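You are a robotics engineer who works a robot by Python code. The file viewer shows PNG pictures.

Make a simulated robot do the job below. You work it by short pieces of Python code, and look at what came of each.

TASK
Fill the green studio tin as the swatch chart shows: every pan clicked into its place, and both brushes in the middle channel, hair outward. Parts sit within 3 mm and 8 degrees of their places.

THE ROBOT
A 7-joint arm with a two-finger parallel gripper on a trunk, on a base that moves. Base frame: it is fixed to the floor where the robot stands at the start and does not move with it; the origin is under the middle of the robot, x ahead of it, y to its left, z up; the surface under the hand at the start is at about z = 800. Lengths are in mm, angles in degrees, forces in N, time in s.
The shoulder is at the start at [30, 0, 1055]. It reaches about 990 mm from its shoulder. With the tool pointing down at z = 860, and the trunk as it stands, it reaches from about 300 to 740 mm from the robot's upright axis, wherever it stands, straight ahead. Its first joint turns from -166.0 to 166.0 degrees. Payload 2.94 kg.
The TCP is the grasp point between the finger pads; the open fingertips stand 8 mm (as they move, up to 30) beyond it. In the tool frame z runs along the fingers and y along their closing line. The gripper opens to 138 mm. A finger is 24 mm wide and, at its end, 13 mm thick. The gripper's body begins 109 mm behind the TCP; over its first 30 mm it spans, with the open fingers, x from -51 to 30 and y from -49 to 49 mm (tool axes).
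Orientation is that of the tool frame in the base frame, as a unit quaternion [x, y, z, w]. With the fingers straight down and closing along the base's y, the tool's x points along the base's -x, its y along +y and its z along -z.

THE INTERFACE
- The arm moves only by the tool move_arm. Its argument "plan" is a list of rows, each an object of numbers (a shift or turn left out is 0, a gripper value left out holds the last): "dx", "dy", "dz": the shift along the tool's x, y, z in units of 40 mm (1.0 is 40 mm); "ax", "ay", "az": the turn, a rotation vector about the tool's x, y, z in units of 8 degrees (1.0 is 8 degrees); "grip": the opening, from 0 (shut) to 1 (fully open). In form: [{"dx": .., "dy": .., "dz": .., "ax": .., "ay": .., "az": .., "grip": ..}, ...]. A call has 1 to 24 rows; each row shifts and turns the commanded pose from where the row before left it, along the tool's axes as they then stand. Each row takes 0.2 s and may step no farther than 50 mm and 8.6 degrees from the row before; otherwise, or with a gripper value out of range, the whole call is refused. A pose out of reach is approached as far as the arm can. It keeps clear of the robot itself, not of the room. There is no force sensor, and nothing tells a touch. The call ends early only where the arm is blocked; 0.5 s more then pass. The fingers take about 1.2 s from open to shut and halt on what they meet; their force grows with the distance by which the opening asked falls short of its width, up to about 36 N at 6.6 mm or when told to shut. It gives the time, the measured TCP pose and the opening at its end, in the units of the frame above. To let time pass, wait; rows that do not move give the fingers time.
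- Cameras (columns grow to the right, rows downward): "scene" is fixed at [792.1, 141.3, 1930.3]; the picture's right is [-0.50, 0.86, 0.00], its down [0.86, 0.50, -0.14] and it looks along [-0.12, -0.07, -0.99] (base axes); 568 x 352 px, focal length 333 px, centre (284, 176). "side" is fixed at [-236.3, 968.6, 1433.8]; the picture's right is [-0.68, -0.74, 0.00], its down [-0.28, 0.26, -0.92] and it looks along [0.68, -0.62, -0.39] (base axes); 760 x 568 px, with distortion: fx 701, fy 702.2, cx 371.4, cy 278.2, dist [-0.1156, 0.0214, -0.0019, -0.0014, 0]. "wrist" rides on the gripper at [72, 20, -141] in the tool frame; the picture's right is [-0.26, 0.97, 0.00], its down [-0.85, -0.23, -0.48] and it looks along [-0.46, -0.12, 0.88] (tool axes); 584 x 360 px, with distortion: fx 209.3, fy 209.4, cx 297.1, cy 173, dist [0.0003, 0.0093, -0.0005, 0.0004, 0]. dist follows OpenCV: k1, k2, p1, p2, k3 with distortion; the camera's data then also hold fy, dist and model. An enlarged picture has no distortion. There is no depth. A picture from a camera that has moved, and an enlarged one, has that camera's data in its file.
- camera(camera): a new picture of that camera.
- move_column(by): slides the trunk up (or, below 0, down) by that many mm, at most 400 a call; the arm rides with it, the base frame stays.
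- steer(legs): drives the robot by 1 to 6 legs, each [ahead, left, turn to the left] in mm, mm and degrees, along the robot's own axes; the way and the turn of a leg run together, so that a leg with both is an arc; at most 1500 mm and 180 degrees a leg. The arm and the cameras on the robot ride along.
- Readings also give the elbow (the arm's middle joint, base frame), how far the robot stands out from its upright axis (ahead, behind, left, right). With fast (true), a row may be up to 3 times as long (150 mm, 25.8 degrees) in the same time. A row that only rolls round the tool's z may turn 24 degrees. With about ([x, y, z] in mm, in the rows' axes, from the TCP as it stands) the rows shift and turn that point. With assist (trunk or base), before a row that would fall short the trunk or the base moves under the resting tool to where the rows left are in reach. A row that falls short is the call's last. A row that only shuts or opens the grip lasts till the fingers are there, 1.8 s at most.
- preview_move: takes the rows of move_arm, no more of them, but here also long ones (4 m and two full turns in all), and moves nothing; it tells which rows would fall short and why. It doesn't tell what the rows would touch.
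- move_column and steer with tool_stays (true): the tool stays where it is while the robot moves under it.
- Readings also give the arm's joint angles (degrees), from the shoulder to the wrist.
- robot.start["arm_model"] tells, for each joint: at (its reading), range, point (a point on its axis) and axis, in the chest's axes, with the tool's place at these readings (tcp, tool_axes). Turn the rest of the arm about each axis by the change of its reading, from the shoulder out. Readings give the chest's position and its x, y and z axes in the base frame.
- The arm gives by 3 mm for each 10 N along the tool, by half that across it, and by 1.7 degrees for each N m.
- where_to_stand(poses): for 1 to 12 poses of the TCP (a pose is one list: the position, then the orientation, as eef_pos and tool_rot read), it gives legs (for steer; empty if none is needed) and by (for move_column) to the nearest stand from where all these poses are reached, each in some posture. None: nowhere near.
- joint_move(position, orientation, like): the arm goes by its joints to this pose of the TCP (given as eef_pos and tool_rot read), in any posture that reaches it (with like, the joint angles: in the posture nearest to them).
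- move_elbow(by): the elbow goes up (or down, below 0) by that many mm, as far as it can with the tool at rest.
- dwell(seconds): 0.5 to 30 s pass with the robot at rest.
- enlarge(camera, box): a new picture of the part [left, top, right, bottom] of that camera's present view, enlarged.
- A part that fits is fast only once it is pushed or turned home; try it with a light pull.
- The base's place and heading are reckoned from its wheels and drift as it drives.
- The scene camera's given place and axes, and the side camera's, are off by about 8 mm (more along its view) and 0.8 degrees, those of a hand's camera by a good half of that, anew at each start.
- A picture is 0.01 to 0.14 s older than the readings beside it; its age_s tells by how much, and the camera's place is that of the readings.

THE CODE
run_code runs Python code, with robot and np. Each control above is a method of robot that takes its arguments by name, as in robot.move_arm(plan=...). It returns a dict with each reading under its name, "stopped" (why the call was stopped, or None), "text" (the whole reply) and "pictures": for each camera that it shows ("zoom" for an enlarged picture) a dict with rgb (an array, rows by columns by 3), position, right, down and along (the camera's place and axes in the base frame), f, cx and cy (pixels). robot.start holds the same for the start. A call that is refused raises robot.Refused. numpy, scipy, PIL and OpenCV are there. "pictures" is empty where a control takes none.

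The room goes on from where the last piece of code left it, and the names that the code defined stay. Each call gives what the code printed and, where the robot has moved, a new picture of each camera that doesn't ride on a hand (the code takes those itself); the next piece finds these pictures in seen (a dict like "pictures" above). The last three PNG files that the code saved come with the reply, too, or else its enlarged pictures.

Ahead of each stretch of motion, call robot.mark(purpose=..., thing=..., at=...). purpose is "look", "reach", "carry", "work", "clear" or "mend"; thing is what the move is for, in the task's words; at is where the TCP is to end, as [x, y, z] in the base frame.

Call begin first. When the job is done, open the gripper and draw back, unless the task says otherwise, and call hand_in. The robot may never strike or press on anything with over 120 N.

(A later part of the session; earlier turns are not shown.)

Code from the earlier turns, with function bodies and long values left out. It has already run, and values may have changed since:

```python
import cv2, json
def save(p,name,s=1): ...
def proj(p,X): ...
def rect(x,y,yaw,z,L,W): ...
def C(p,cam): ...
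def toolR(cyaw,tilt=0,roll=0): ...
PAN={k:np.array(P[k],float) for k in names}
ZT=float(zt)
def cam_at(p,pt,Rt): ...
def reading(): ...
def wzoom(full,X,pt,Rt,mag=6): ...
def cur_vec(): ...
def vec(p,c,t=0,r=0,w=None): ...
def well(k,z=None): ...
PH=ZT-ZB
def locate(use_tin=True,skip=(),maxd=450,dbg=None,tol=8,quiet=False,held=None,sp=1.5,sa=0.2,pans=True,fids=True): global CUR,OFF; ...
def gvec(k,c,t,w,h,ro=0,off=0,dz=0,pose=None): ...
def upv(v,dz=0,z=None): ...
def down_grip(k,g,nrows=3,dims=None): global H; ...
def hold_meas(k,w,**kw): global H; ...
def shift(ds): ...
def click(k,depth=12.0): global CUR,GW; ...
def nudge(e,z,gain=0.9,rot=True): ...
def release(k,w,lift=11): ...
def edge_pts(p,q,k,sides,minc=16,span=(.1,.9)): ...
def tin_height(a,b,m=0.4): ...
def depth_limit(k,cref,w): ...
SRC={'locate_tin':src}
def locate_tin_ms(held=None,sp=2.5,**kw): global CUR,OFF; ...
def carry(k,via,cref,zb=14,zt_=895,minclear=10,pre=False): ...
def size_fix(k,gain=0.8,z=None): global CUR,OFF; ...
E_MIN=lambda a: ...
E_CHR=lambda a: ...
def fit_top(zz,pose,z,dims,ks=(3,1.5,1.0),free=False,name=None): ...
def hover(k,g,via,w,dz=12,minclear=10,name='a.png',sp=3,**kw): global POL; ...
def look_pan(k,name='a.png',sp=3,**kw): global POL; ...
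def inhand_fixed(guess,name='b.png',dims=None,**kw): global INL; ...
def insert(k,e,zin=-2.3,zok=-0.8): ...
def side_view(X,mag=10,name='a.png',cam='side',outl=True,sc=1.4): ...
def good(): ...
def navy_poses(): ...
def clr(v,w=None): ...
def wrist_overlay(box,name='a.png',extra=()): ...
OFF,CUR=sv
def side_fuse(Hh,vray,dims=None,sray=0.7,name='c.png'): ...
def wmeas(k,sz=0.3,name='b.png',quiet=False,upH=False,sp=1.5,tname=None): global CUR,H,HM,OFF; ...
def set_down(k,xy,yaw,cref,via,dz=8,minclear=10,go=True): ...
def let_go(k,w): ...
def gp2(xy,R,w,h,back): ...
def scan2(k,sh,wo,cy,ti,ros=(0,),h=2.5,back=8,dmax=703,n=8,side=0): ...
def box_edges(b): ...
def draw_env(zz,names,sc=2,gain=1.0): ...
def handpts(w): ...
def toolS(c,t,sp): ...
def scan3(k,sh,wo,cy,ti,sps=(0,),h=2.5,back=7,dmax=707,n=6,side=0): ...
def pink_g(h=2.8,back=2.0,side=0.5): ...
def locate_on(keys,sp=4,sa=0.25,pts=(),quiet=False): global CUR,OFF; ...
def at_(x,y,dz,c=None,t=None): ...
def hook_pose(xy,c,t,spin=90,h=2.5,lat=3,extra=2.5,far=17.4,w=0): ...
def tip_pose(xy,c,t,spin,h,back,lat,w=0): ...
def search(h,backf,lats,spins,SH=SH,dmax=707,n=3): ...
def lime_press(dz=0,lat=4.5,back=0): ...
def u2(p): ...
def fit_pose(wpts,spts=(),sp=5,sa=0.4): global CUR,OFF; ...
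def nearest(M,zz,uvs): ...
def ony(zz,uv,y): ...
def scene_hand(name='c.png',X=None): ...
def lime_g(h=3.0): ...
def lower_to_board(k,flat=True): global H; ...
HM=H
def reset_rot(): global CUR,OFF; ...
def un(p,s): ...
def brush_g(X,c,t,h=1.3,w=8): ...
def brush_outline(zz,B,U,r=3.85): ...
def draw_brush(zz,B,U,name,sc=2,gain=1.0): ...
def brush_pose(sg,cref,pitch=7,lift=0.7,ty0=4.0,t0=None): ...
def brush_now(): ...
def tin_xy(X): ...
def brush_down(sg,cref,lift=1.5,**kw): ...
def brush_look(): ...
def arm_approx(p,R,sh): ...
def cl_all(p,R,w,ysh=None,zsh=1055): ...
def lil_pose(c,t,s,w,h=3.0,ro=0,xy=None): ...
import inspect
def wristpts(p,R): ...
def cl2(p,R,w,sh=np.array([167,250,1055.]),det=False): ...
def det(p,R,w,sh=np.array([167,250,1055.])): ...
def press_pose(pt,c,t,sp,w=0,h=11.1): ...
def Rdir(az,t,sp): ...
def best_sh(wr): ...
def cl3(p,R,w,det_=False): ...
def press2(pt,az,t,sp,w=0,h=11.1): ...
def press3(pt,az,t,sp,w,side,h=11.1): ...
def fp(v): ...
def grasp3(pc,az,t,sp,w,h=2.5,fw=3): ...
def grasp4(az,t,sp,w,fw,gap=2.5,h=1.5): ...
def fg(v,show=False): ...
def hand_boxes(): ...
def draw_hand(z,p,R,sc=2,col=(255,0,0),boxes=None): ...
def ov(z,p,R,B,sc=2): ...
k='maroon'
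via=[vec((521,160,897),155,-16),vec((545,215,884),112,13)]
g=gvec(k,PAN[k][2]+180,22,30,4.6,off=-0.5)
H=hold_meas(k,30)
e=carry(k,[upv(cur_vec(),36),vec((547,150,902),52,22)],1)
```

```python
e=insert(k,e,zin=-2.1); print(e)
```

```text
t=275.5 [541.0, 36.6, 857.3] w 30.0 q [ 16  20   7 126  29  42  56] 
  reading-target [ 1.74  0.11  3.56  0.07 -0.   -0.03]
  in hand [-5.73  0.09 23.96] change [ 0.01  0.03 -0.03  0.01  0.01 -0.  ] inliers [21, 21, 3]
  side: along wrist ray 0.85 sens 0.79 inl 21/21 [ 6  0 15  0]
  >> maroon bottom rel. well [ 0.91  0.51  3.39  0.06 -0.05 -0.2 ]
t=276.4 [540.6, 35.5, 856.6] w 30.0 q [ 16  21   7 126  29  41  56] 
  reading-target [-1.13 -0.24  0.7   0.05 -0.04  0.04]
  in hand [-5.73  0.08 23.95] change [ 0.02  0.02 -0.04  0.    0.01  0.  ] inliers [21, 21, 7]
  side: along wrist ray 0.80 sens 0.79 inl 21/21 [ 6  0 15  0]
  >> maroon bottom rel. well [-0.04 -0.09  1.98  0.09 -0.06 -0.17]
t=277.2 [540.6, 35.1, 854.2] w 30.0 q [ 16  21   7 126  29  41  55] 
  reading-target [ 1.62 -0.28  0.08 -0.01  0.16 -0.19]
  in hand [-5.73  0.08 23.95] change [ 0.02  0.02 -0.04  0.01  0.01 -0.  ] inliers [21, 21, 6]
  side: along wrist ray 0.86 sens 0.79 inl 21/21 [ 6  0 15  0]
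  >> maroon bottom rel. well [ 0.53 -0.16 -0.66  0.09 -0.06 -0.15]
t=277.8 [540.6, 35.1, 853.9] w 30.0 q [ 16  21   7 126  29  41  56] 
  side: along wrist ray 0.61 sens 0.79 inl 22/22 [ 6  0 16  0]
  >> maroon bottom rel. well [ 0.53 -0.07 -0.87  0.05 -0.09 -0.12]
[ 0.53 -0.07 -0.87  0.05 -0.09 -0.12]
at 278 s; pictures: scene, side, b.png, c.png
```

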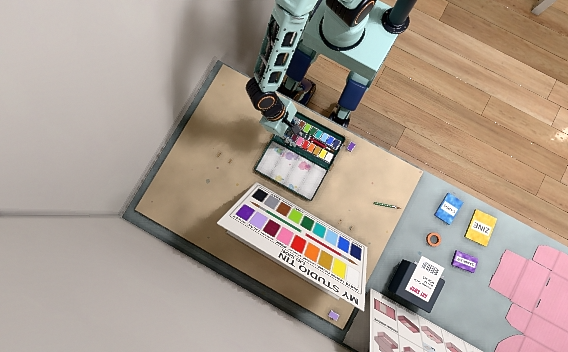

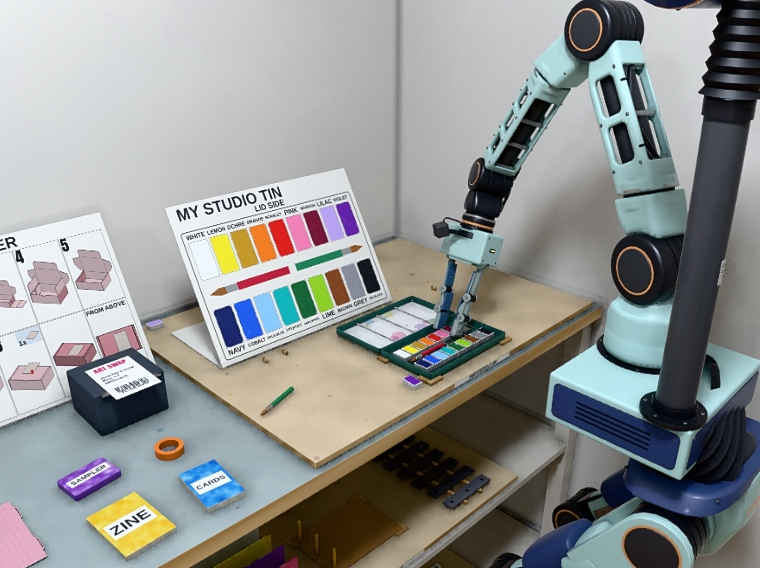

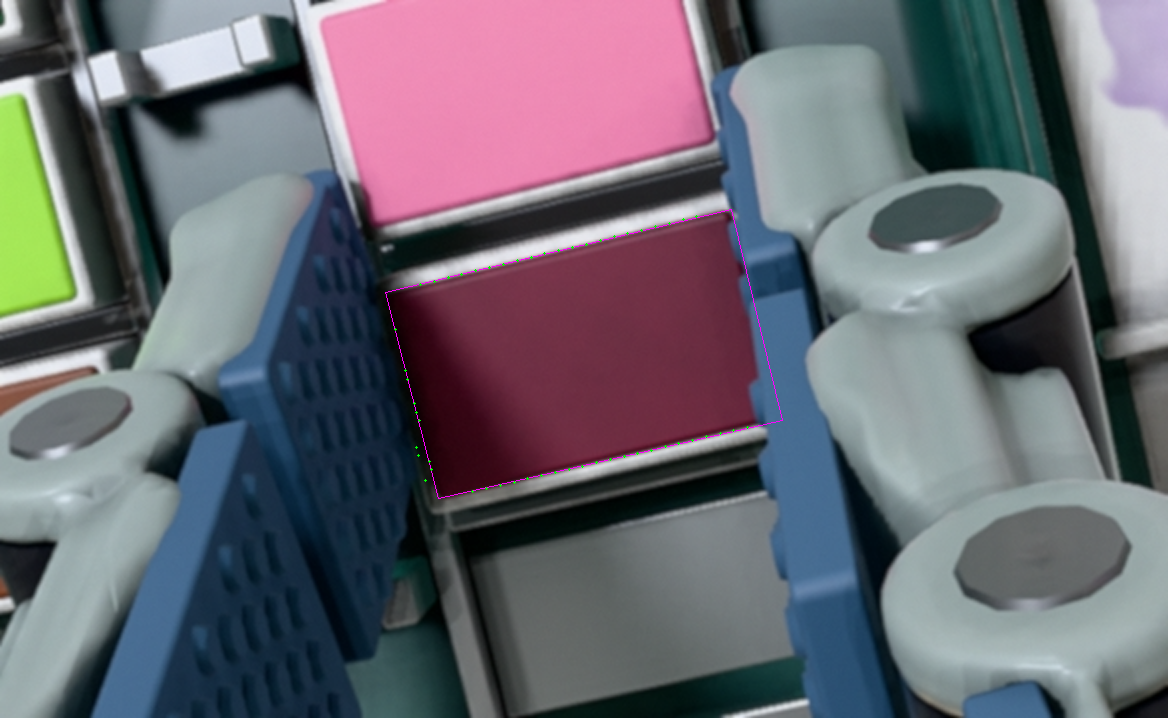

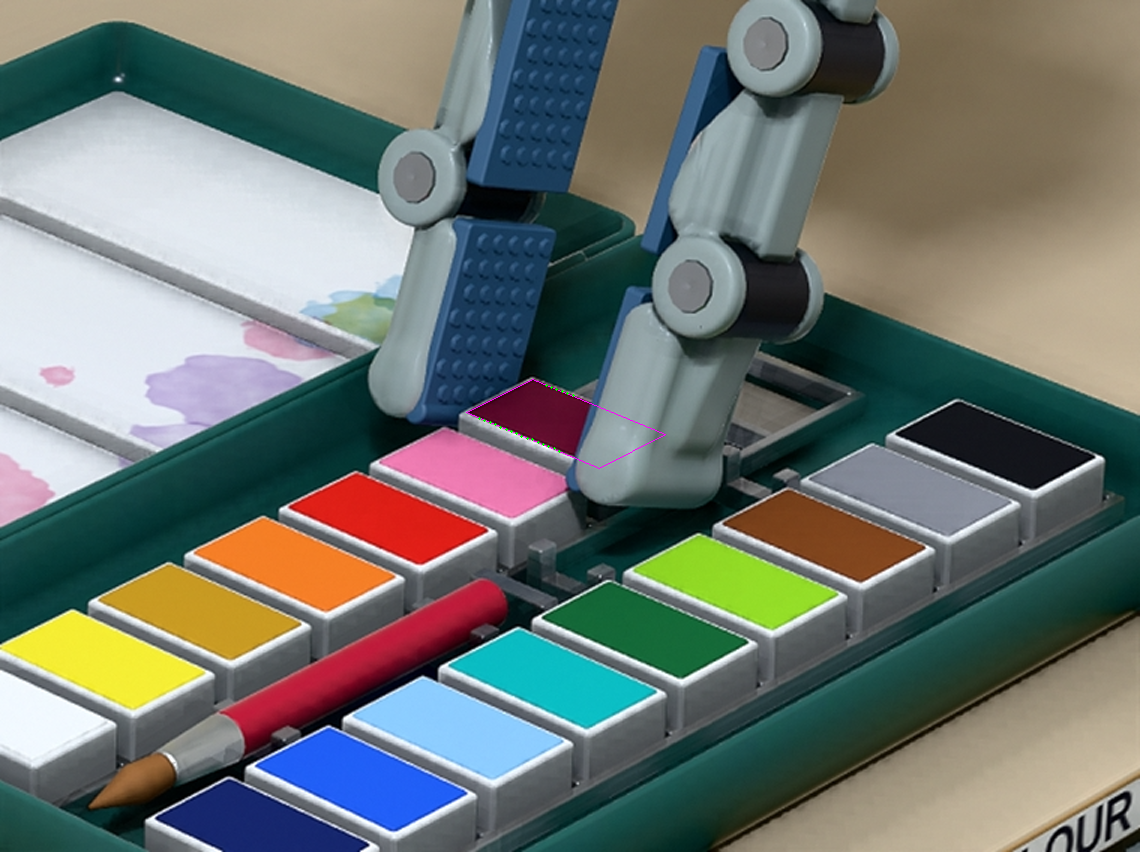

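```python
release(k,35); click(k)
```

```text
t=278.4 [541.7, 36.5, 853.0] w 35.2 q [ 16  21   7 126  30  40  55] 
t=279.2 [538.9, 36.7, 862.0] w 34.7 q [ 16  20   7 126  29  42  56] 
  located [538.91  34.71 861.02] [ 1.21 21.85 -0.21] shift [ 1.06 -0.2  -0.33] sd [0.17 0.18 0.31] seated 9 edges x/y 65 9 mad 0.13
  SEAT maroon [('wrist', array([ 0.38, -0.23,  0.04])), ('side', array([-0.12,  0.08,  0.03])), ('scene', array([ 0.27, -0.26,  0.21]))]
t=280.4 [541.2, 39.0, 859.0] w 0.3 q [ 16  21   7 126  30  41  56] 
  pressed; reading above contact by 0.7
at 280 s; pictures: scene, side, a.png
```

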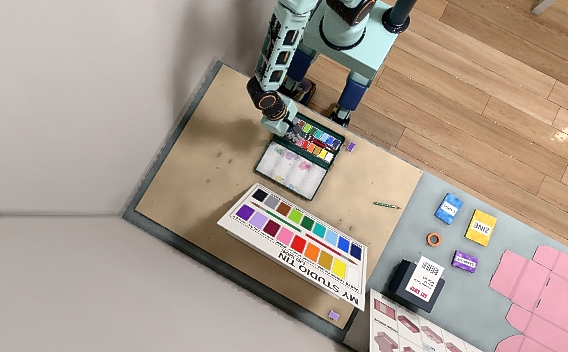

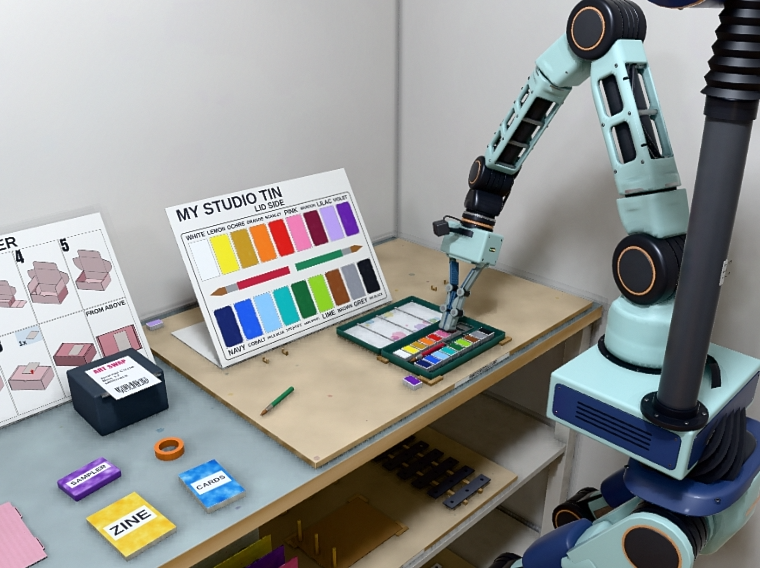

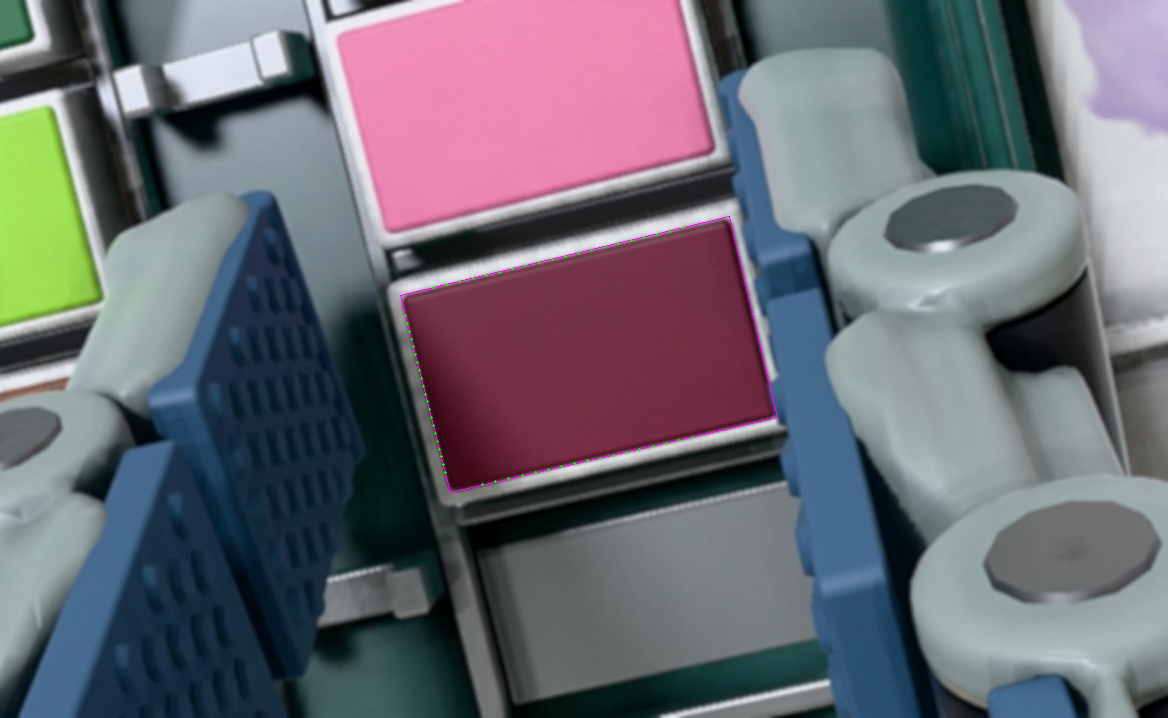

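```python
k='violet'
z=side_view(np.r_[PAN[k][:2],ZT],mag=9,name='a.png',cam='scene',sc=2)
z2=side_view(np.r_[PAN[k][:2],ZT],mag=10,name='b.png',cam='side',sc=1.4)
g=gvec(k,PAN[k][2],0,30,5,off=-3.5); print(g)
def draw_tips(z,g,w,sc,im=None):
    im=cv2.resize(z['rgb'],None,fx=sc,fy=sc,interpolation=cv2.INTER_CUBIC) if im is None else im; R=toolR(*g[3:6])
    for s in (1,-1):
        A=np.array([[-12,s*w/2,30],[12,s*w/2,30],[12,s*(w/2+13),30],[-12,s*(w/2+13),30]])@R.T+g[:3]
        cv2.polylines(im,[np.round(((proj(z,A)+.5)*sc-.5)*16).astype(np.int32)],True,(255,0,0),1,cv2.LINE_AA,4)
    return im
save(draw_tips(z,g,43,2),'a.png'); save(draw_tips(z2,g,43,1.4),'b.png')
```

```text
[466.38 215.28 846.49  -5.47   0.     0.      nan]
at 280 s; pictures: a.png, b.png
```

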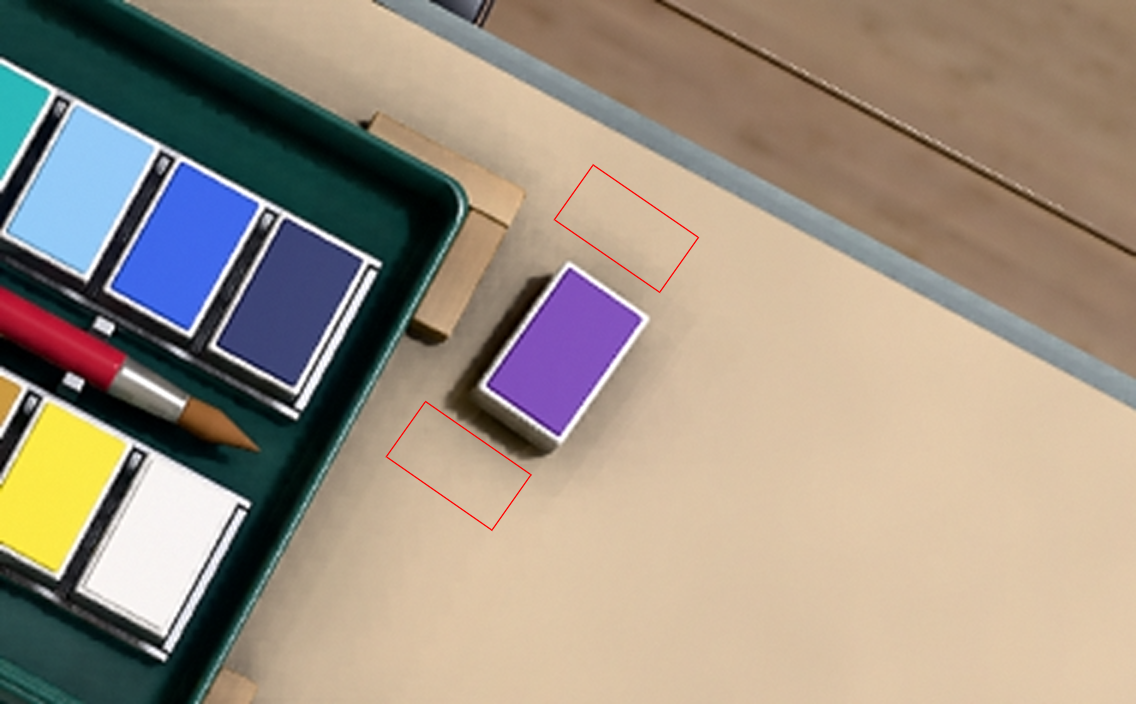

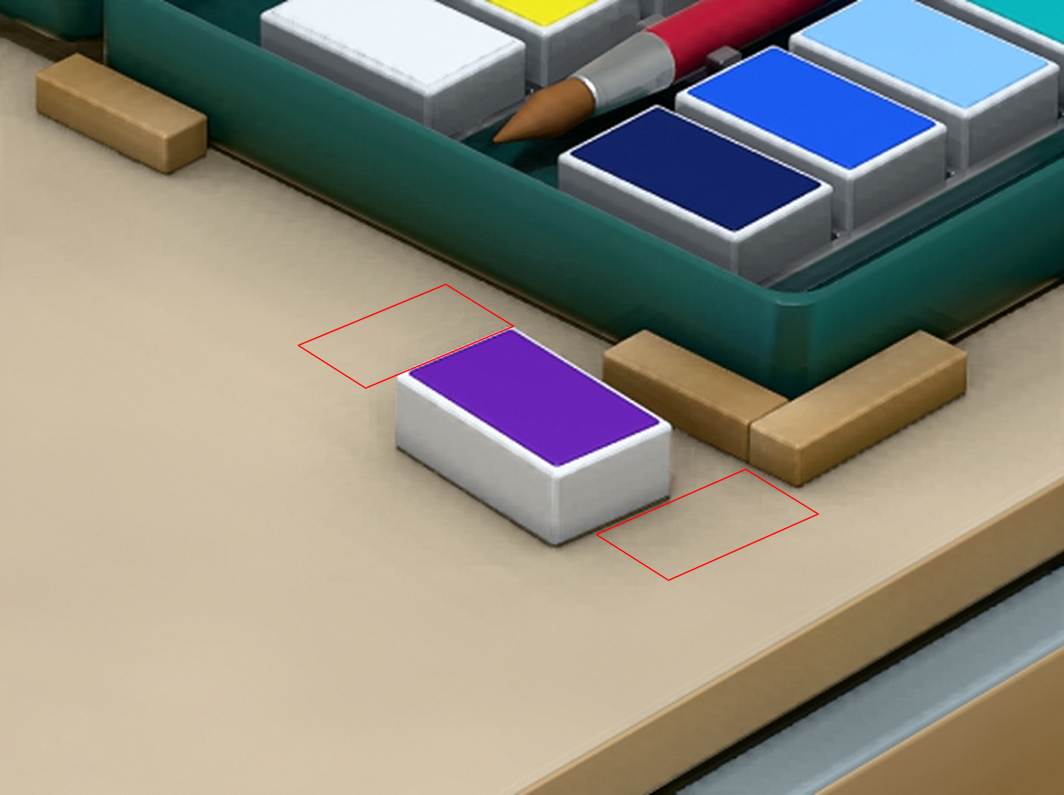

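```python
g=gvec(k,PAN[k][2],0,30,5,off=-3.2)
via=[vec((528,75,890),0,17),vec((475,200,885),-4,3)]
full=hover(k,g,via,43)
print(PAN[k])
```

```text
check rows 8 {} low 819.3 ik 0.0 d 359..385 q [-28.  17.   9. 127.  -4.  36. 135.]
t=282.5 [467.1, 216.7, 859.1] w 42.5 q [-28  17   9 128  -4  36 135] 
  reading-target [0.37 1.75 1.06 0.28 0.14 0.07]
  located [466.58 218.37 859.89] [-5.45  0.01  0.01] shift [0.17 2.79 1.39] sd [0.38 0.72 1.73] ['violet'] fid 0 tin [] rms 0.30
violet seen [466.7  218.79  -5.72  27.52  16.9 ] diff [-0.01  0.02 -0.25]
[466.7  218.79  -5.72]
at 282 s; pictures: scene, side, a.png
```

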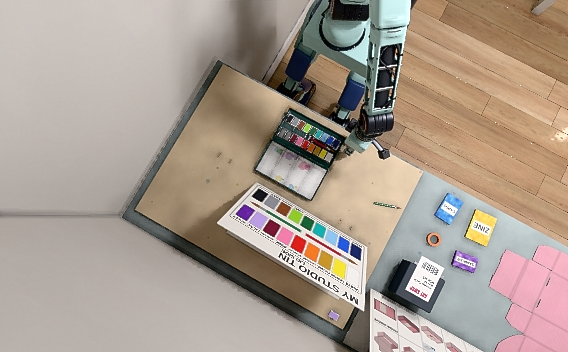

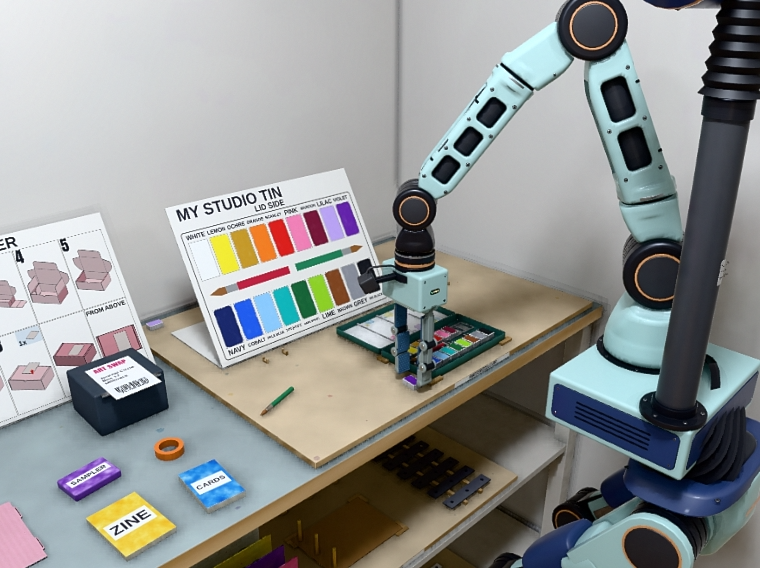

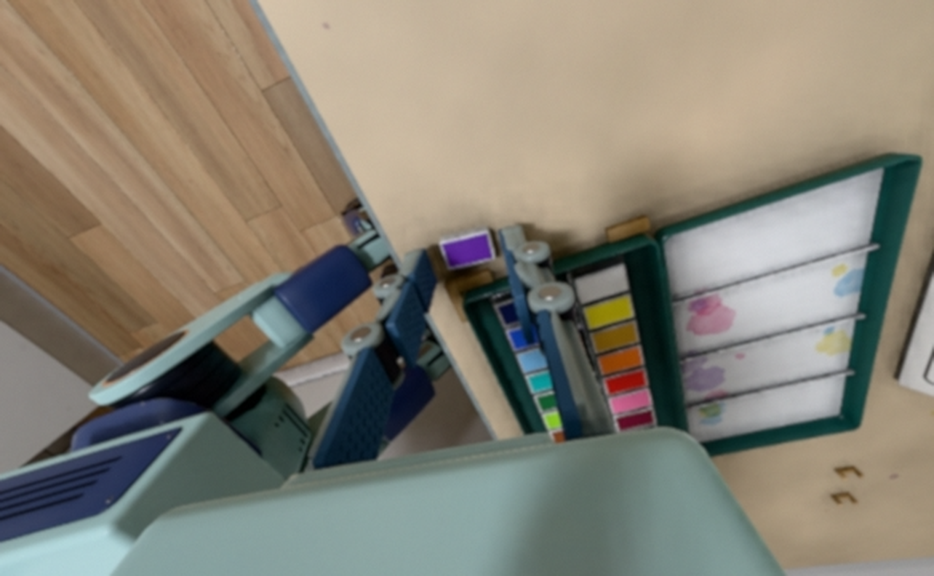

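```python
full=locate(use_tin=True,sp=2)
g=gvec(k,PAN[k][2],0,30,5,off=-3.2)
down_grip(k,g); H=hold_meas(k,30); print(H[0]); depth_limit(k,1,30)
```

```text
located [466.89 219.38 861.29] [-5.46  0.    0.01] shift [0.31 1.01 1.4 ] sd [0.35 0.65 1.52] ['violet'] fid 0 tin [] rms 0.49
t=283.4 [466.1, 214.8, 844.1] w 42.8 q [-26  18  10 128  -6  34 136] 
  reading-target [ 0.6  -0.28 -1.56  0.01  0.13  0.05]
t=284.2 [466.1, 214.6, 844.2] w 29.6 q [-26  18  10 128  -6  34 136] 
  located [465.38 215.91 843.61] [-5.89 -0.03  0.04] shift [-0.61  0.49 -3.76] sd [0.44 1.06 1.31] ['lemon'] fid 0 tin [] rms 0.22
  in hand [ 3.92 -0.05 20.83] change [ 0.91 -0.05 -0.56 -0.28  0.05 -0.44] inliers [21, 20, 21]
  pan top z 822.78, lowest tip 1.5 above the pan bottom
[ 3.92 -0.05 20.83]
  fingertips allow 1.5 mm (obstacle height 0.0)
at 284 s; pictures: scene, side, b.png
```

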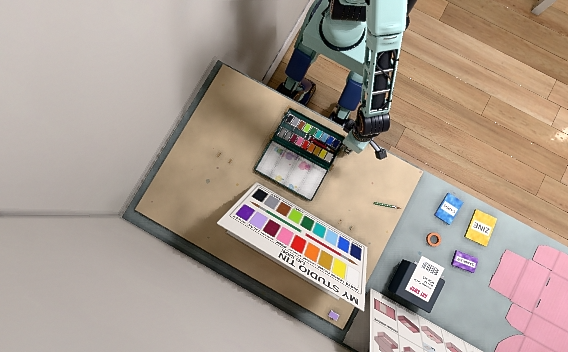

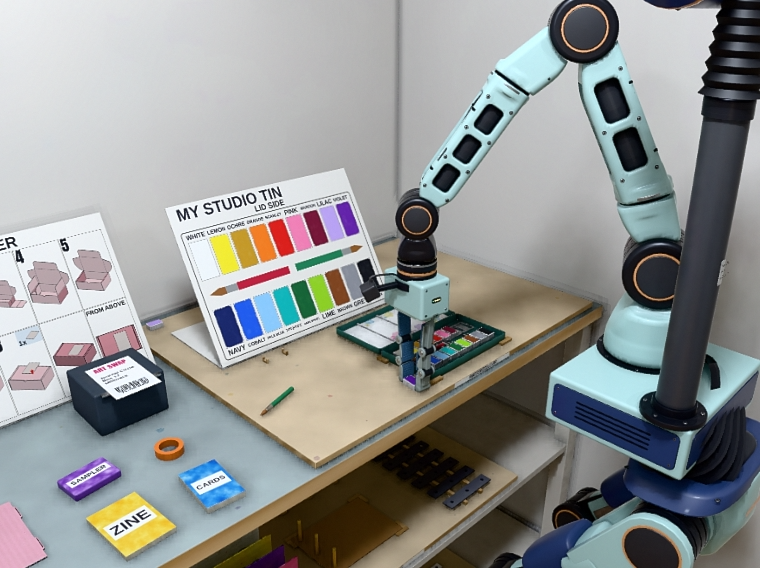

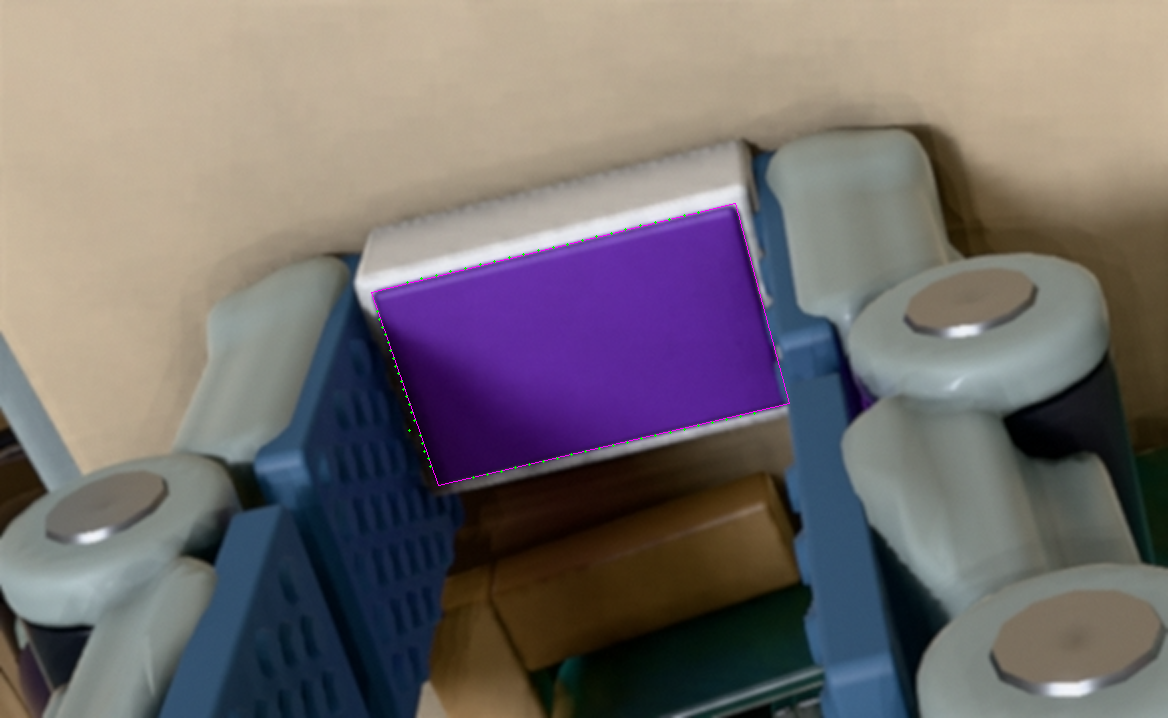

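```python
z2=side_view(CUR[0]+[0,0,-20],mag=12,name='b.png',cam='side',sc=1.4)
im=draw_tips(z2,cur_vec(),29.6,1.4)
c_=CUR[0]+CUR[1]@H[0]; Rp=CUR[1]@H[1]
for dz in (0,-PH):
    A=rect(0,0,0,dz,30,19)@Rp.T+c_; cv2.polylines(im,[np.round(((proj(z2,A)+.5)*1.4-.5)*16).astype(np.int32)],True,(0,255,0),1,cv2.LINE_AA,4)
save(im,'b.png'); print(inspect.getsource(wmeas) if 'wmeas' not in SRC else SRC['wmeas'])
```

```text
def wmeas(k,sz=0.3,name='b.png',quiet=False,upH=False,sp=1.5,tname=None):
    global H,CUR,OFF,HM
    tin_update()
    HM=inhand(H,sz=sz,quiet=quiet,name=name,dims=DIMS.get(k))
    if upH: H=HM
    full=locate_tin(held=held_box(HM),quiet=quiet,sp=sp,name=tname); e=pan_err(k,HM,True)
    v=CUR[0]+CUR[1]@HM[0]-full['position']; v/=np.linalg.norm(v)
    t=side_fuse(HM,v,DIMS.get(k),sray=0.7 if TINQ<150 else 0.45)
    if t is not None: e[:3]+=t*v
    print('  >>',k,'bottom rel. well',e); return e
at 284 s; pictures: b.png
```

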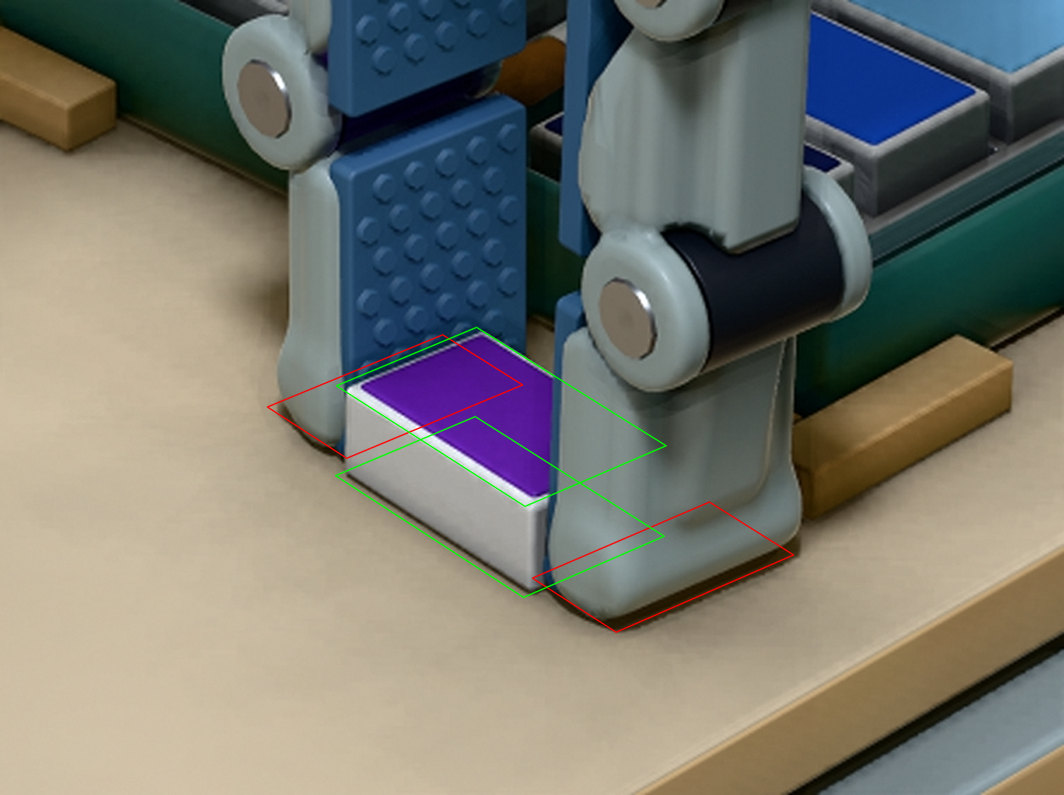

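```python
e=carry(k,[upv(cur_vec(),38),vec((495,130,896),-3,0)],1,zt_=890)
print(e)
```

```text
check rows 8 {} low 827.8 ik 0.0 d 368..387 q [  3.  17.   1. 126.   0.  38.  86.]
t=286.2 [544.0, -12.1, 868.9] w 29.6 q [  2  16   0 126   0  38  86] 
  reading-target [ 0.34 -1.02  2.28  0.01 -0.13 -0.27]
  starts [(196, [0.0, 0.0, 0.0]), (195, [-0.1, 0.0, 0.1]), (111, [-0.1, -0.4, -0.1]), (71, [-0.4, 8.7, -0.5])]
  vs dead reckoning [ 2.76 -3.97  2.7 ]
  in hand [ 4.03 -0.01 20.62] change [ 0.11  0.05 -0.21 -0.19 -0.   -0.  ] inliers [21, 20, 21]
  located [544.24 -14.15 867.24] [ 1.32  0.17 -0.  ] shift [ 0.16 -0.02  0.04] sd [0.19 0.2  0.37] seated 8 edges x/y 80 9 mad 0.16
  side: along wrist ray -0.39 sens 0.58 inl 32/32 [21  0 11  0]
  >> violet bottom rel. well [ 2.91 -3.62 17.57  0.15  0.    0.27]
[ 2.91 -3.62 17.57  0.15  0.    0.27]
at 286 s; pictures: scene, side, b.png, c.png
```

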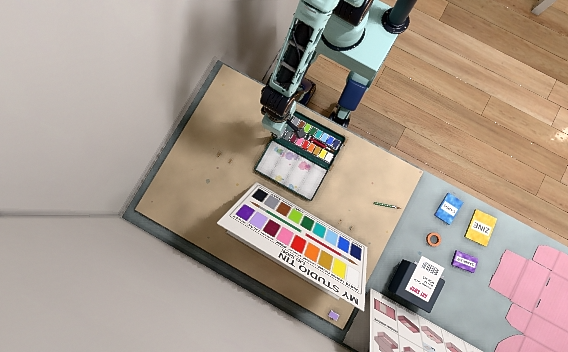

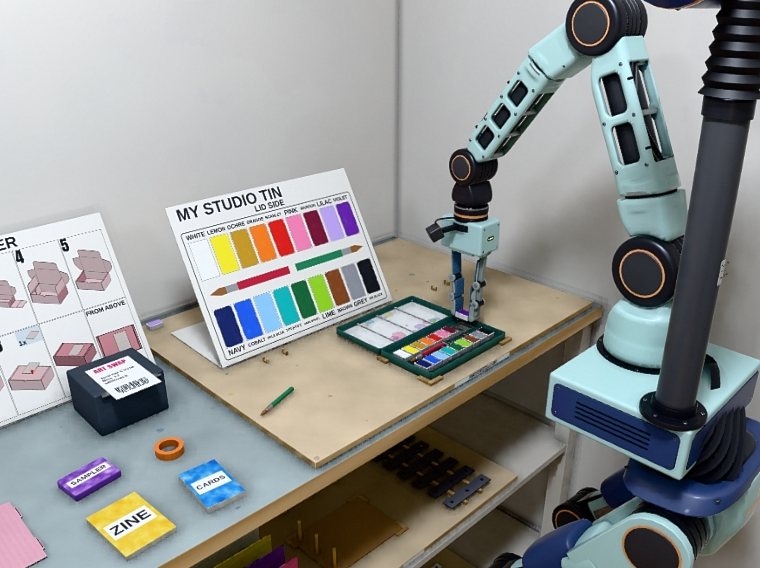

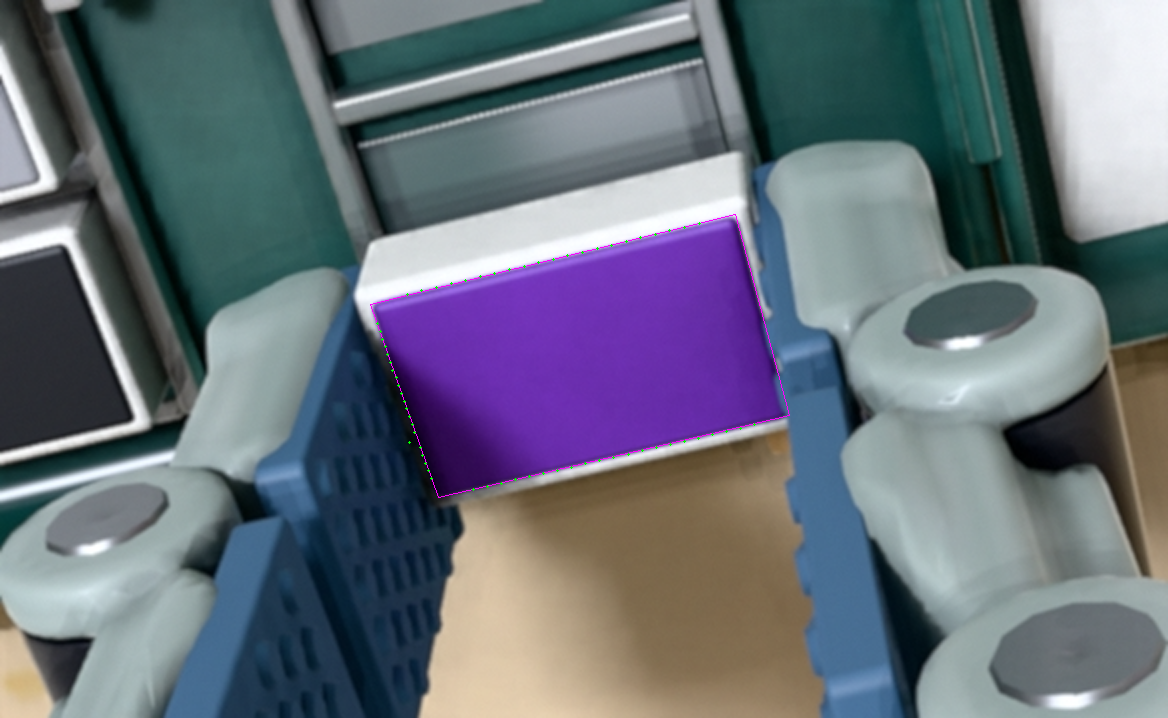

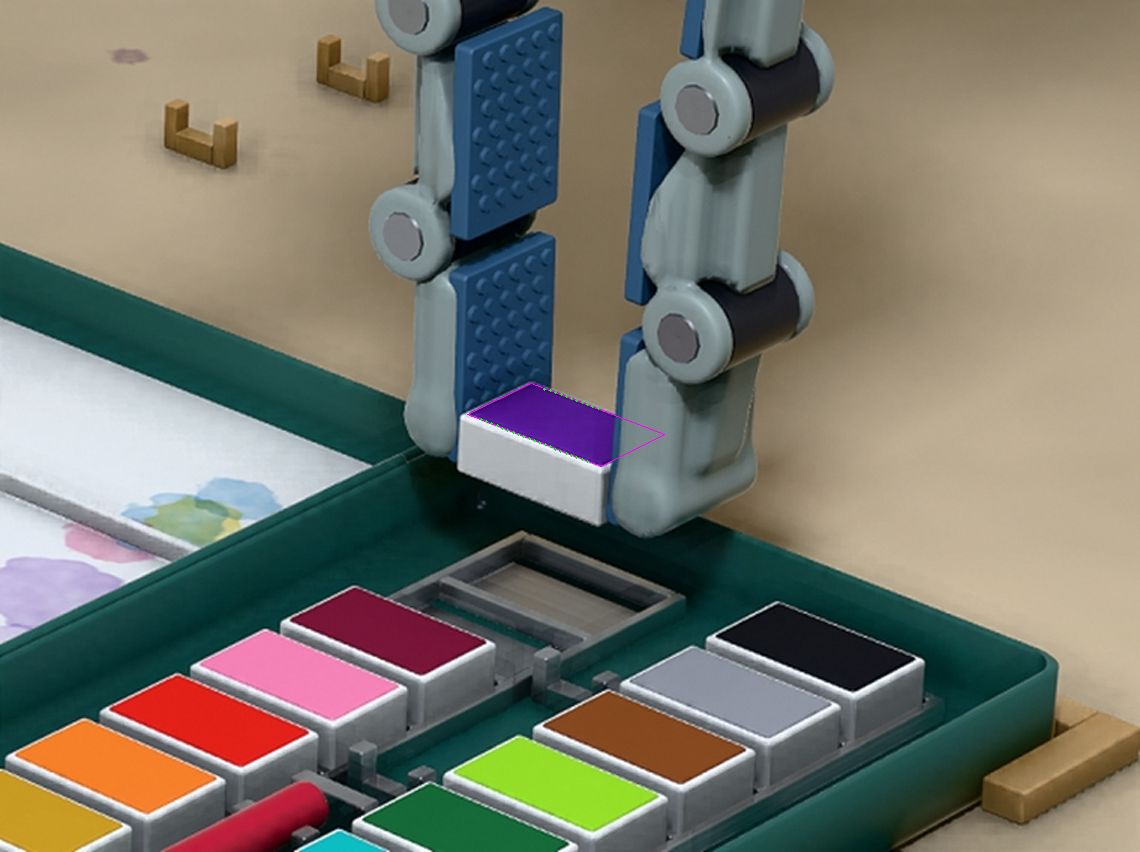

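```python
e=insert(k,e,zin=-1.9,zok=-0.6); print(e)
```

```text
t=287.1 [542.7, -7.8, 851.6] w 29.6 q [  1  18   0 127   0  35  86] 
  reading-target [ 0.59  1.43  0.09 -0.05 -0.06  0.1 ]
  side: along wrist ray -0.16 sens 0.56 inl 31/31 [21  0 10  0]
  >> violet bottom rel. well [-0.17  0.84  0.6   0.08  0.    0.54]
t=287.8 [542.9, -8.3, 851.5] w 29.6 q [  2  18   0 127   0  35  86] 
  reading-target [-0.02  0.22  2.3   0.01 -0.01 -0.05]
  side: along wrist ray -0.15 sens 0.56 inl 31/31 [21  0 10  0]
  >> violet bottom rel. well [-0.04  0.27  0.52  0.12  0.03  0.6 ]
t=288.3 [542.9, -8.3, 851.4] w 29.6 q [  2  18   0 127   1  35  86] 
  side: along wrist ray -0.28 sens 0.56 inl 32/32 [21  0 11  0]
  >> violet bottom rel. well [-0.04  0.28  0.4   0.1   0.05  0.58]
t=288.9 [542.0, -7.7, 851.8] w 29.6 q [  2  18   0 127   1  35  86] 
  side: along wrist ray -0.22 sens 0.56 inl 32/32 [21  0 11  0]
  >> violet bottom rel. well [-0.04  0.28  0.45  0.13  0.    0.58]
[-0.04  0.28  0.45  0.13  0.    0.58]
at 289 s; pictures: scene, side, b.png, c.png
```

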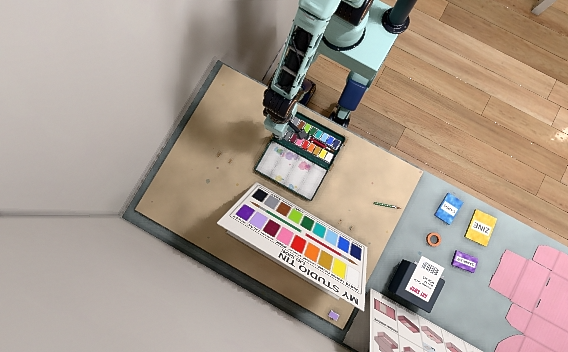

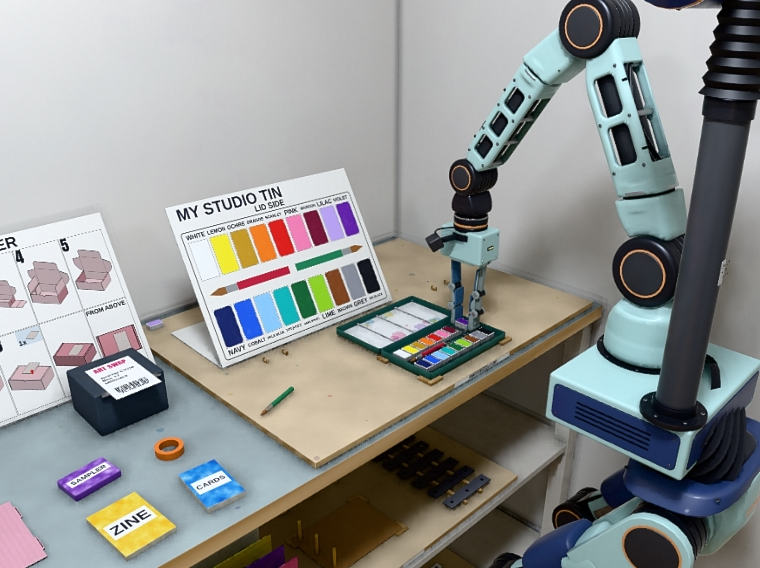

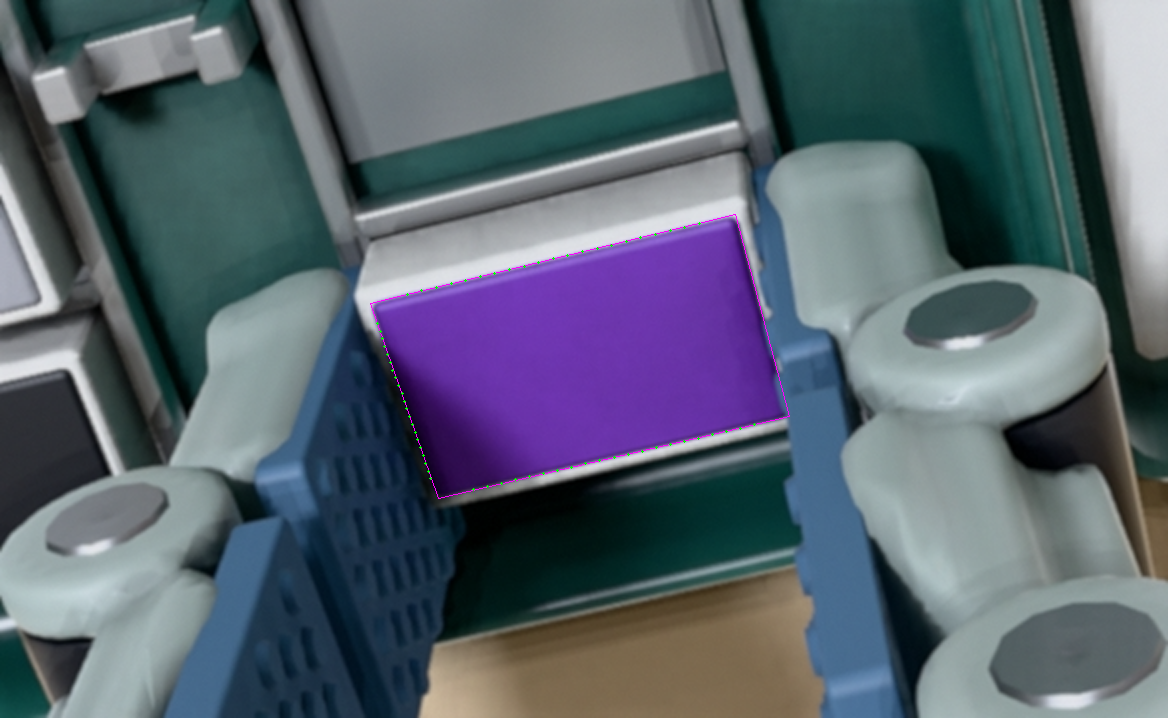

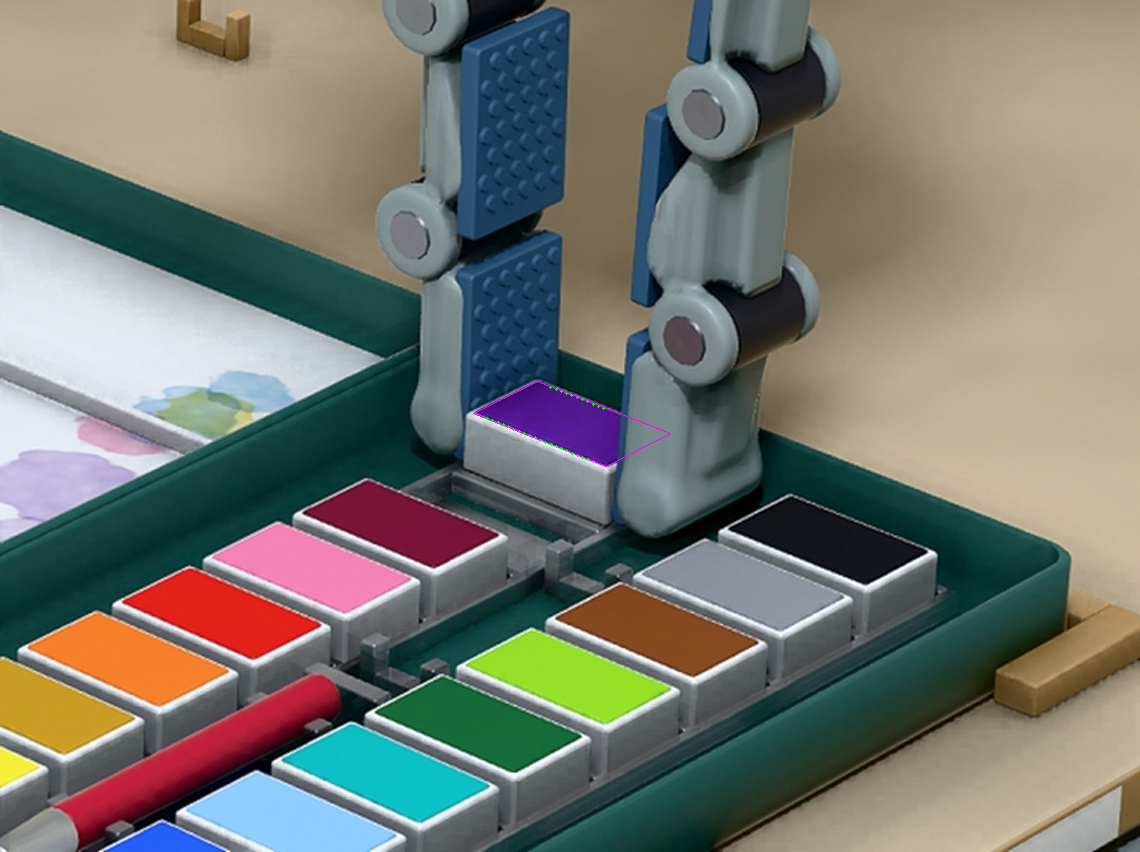

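```python
c_=CUR[0]+CUR[1]@HM[0]; print(c_,well(k),CUR[0])
z2=side_view(c_+[0,5,-8],mag=16,name='c.png',cam='side',sc=1.6,outl=False)
full=cam_at(reading()[0],*CUR)
zz=wzoom(full,c_+[0,6,-6],*CUR,9); save(cv2.resize(np.clip(zz['rgb']*1.15,0,255).astype(np.uint8),None,fx=2.4,fy=2.4,interpolation=cv2.INTER_CUBIC),'b.png')
z3=side_view(c_,mag=10,name='a.png',cam='scene',sc=2,outl=False)
```

```text
[541.23  -6.04 829.59] [541.34  -6.19 818.91] [541.31 -10.13 850.05]
at 289 s; pictures: c.png, b.png, a.png
```

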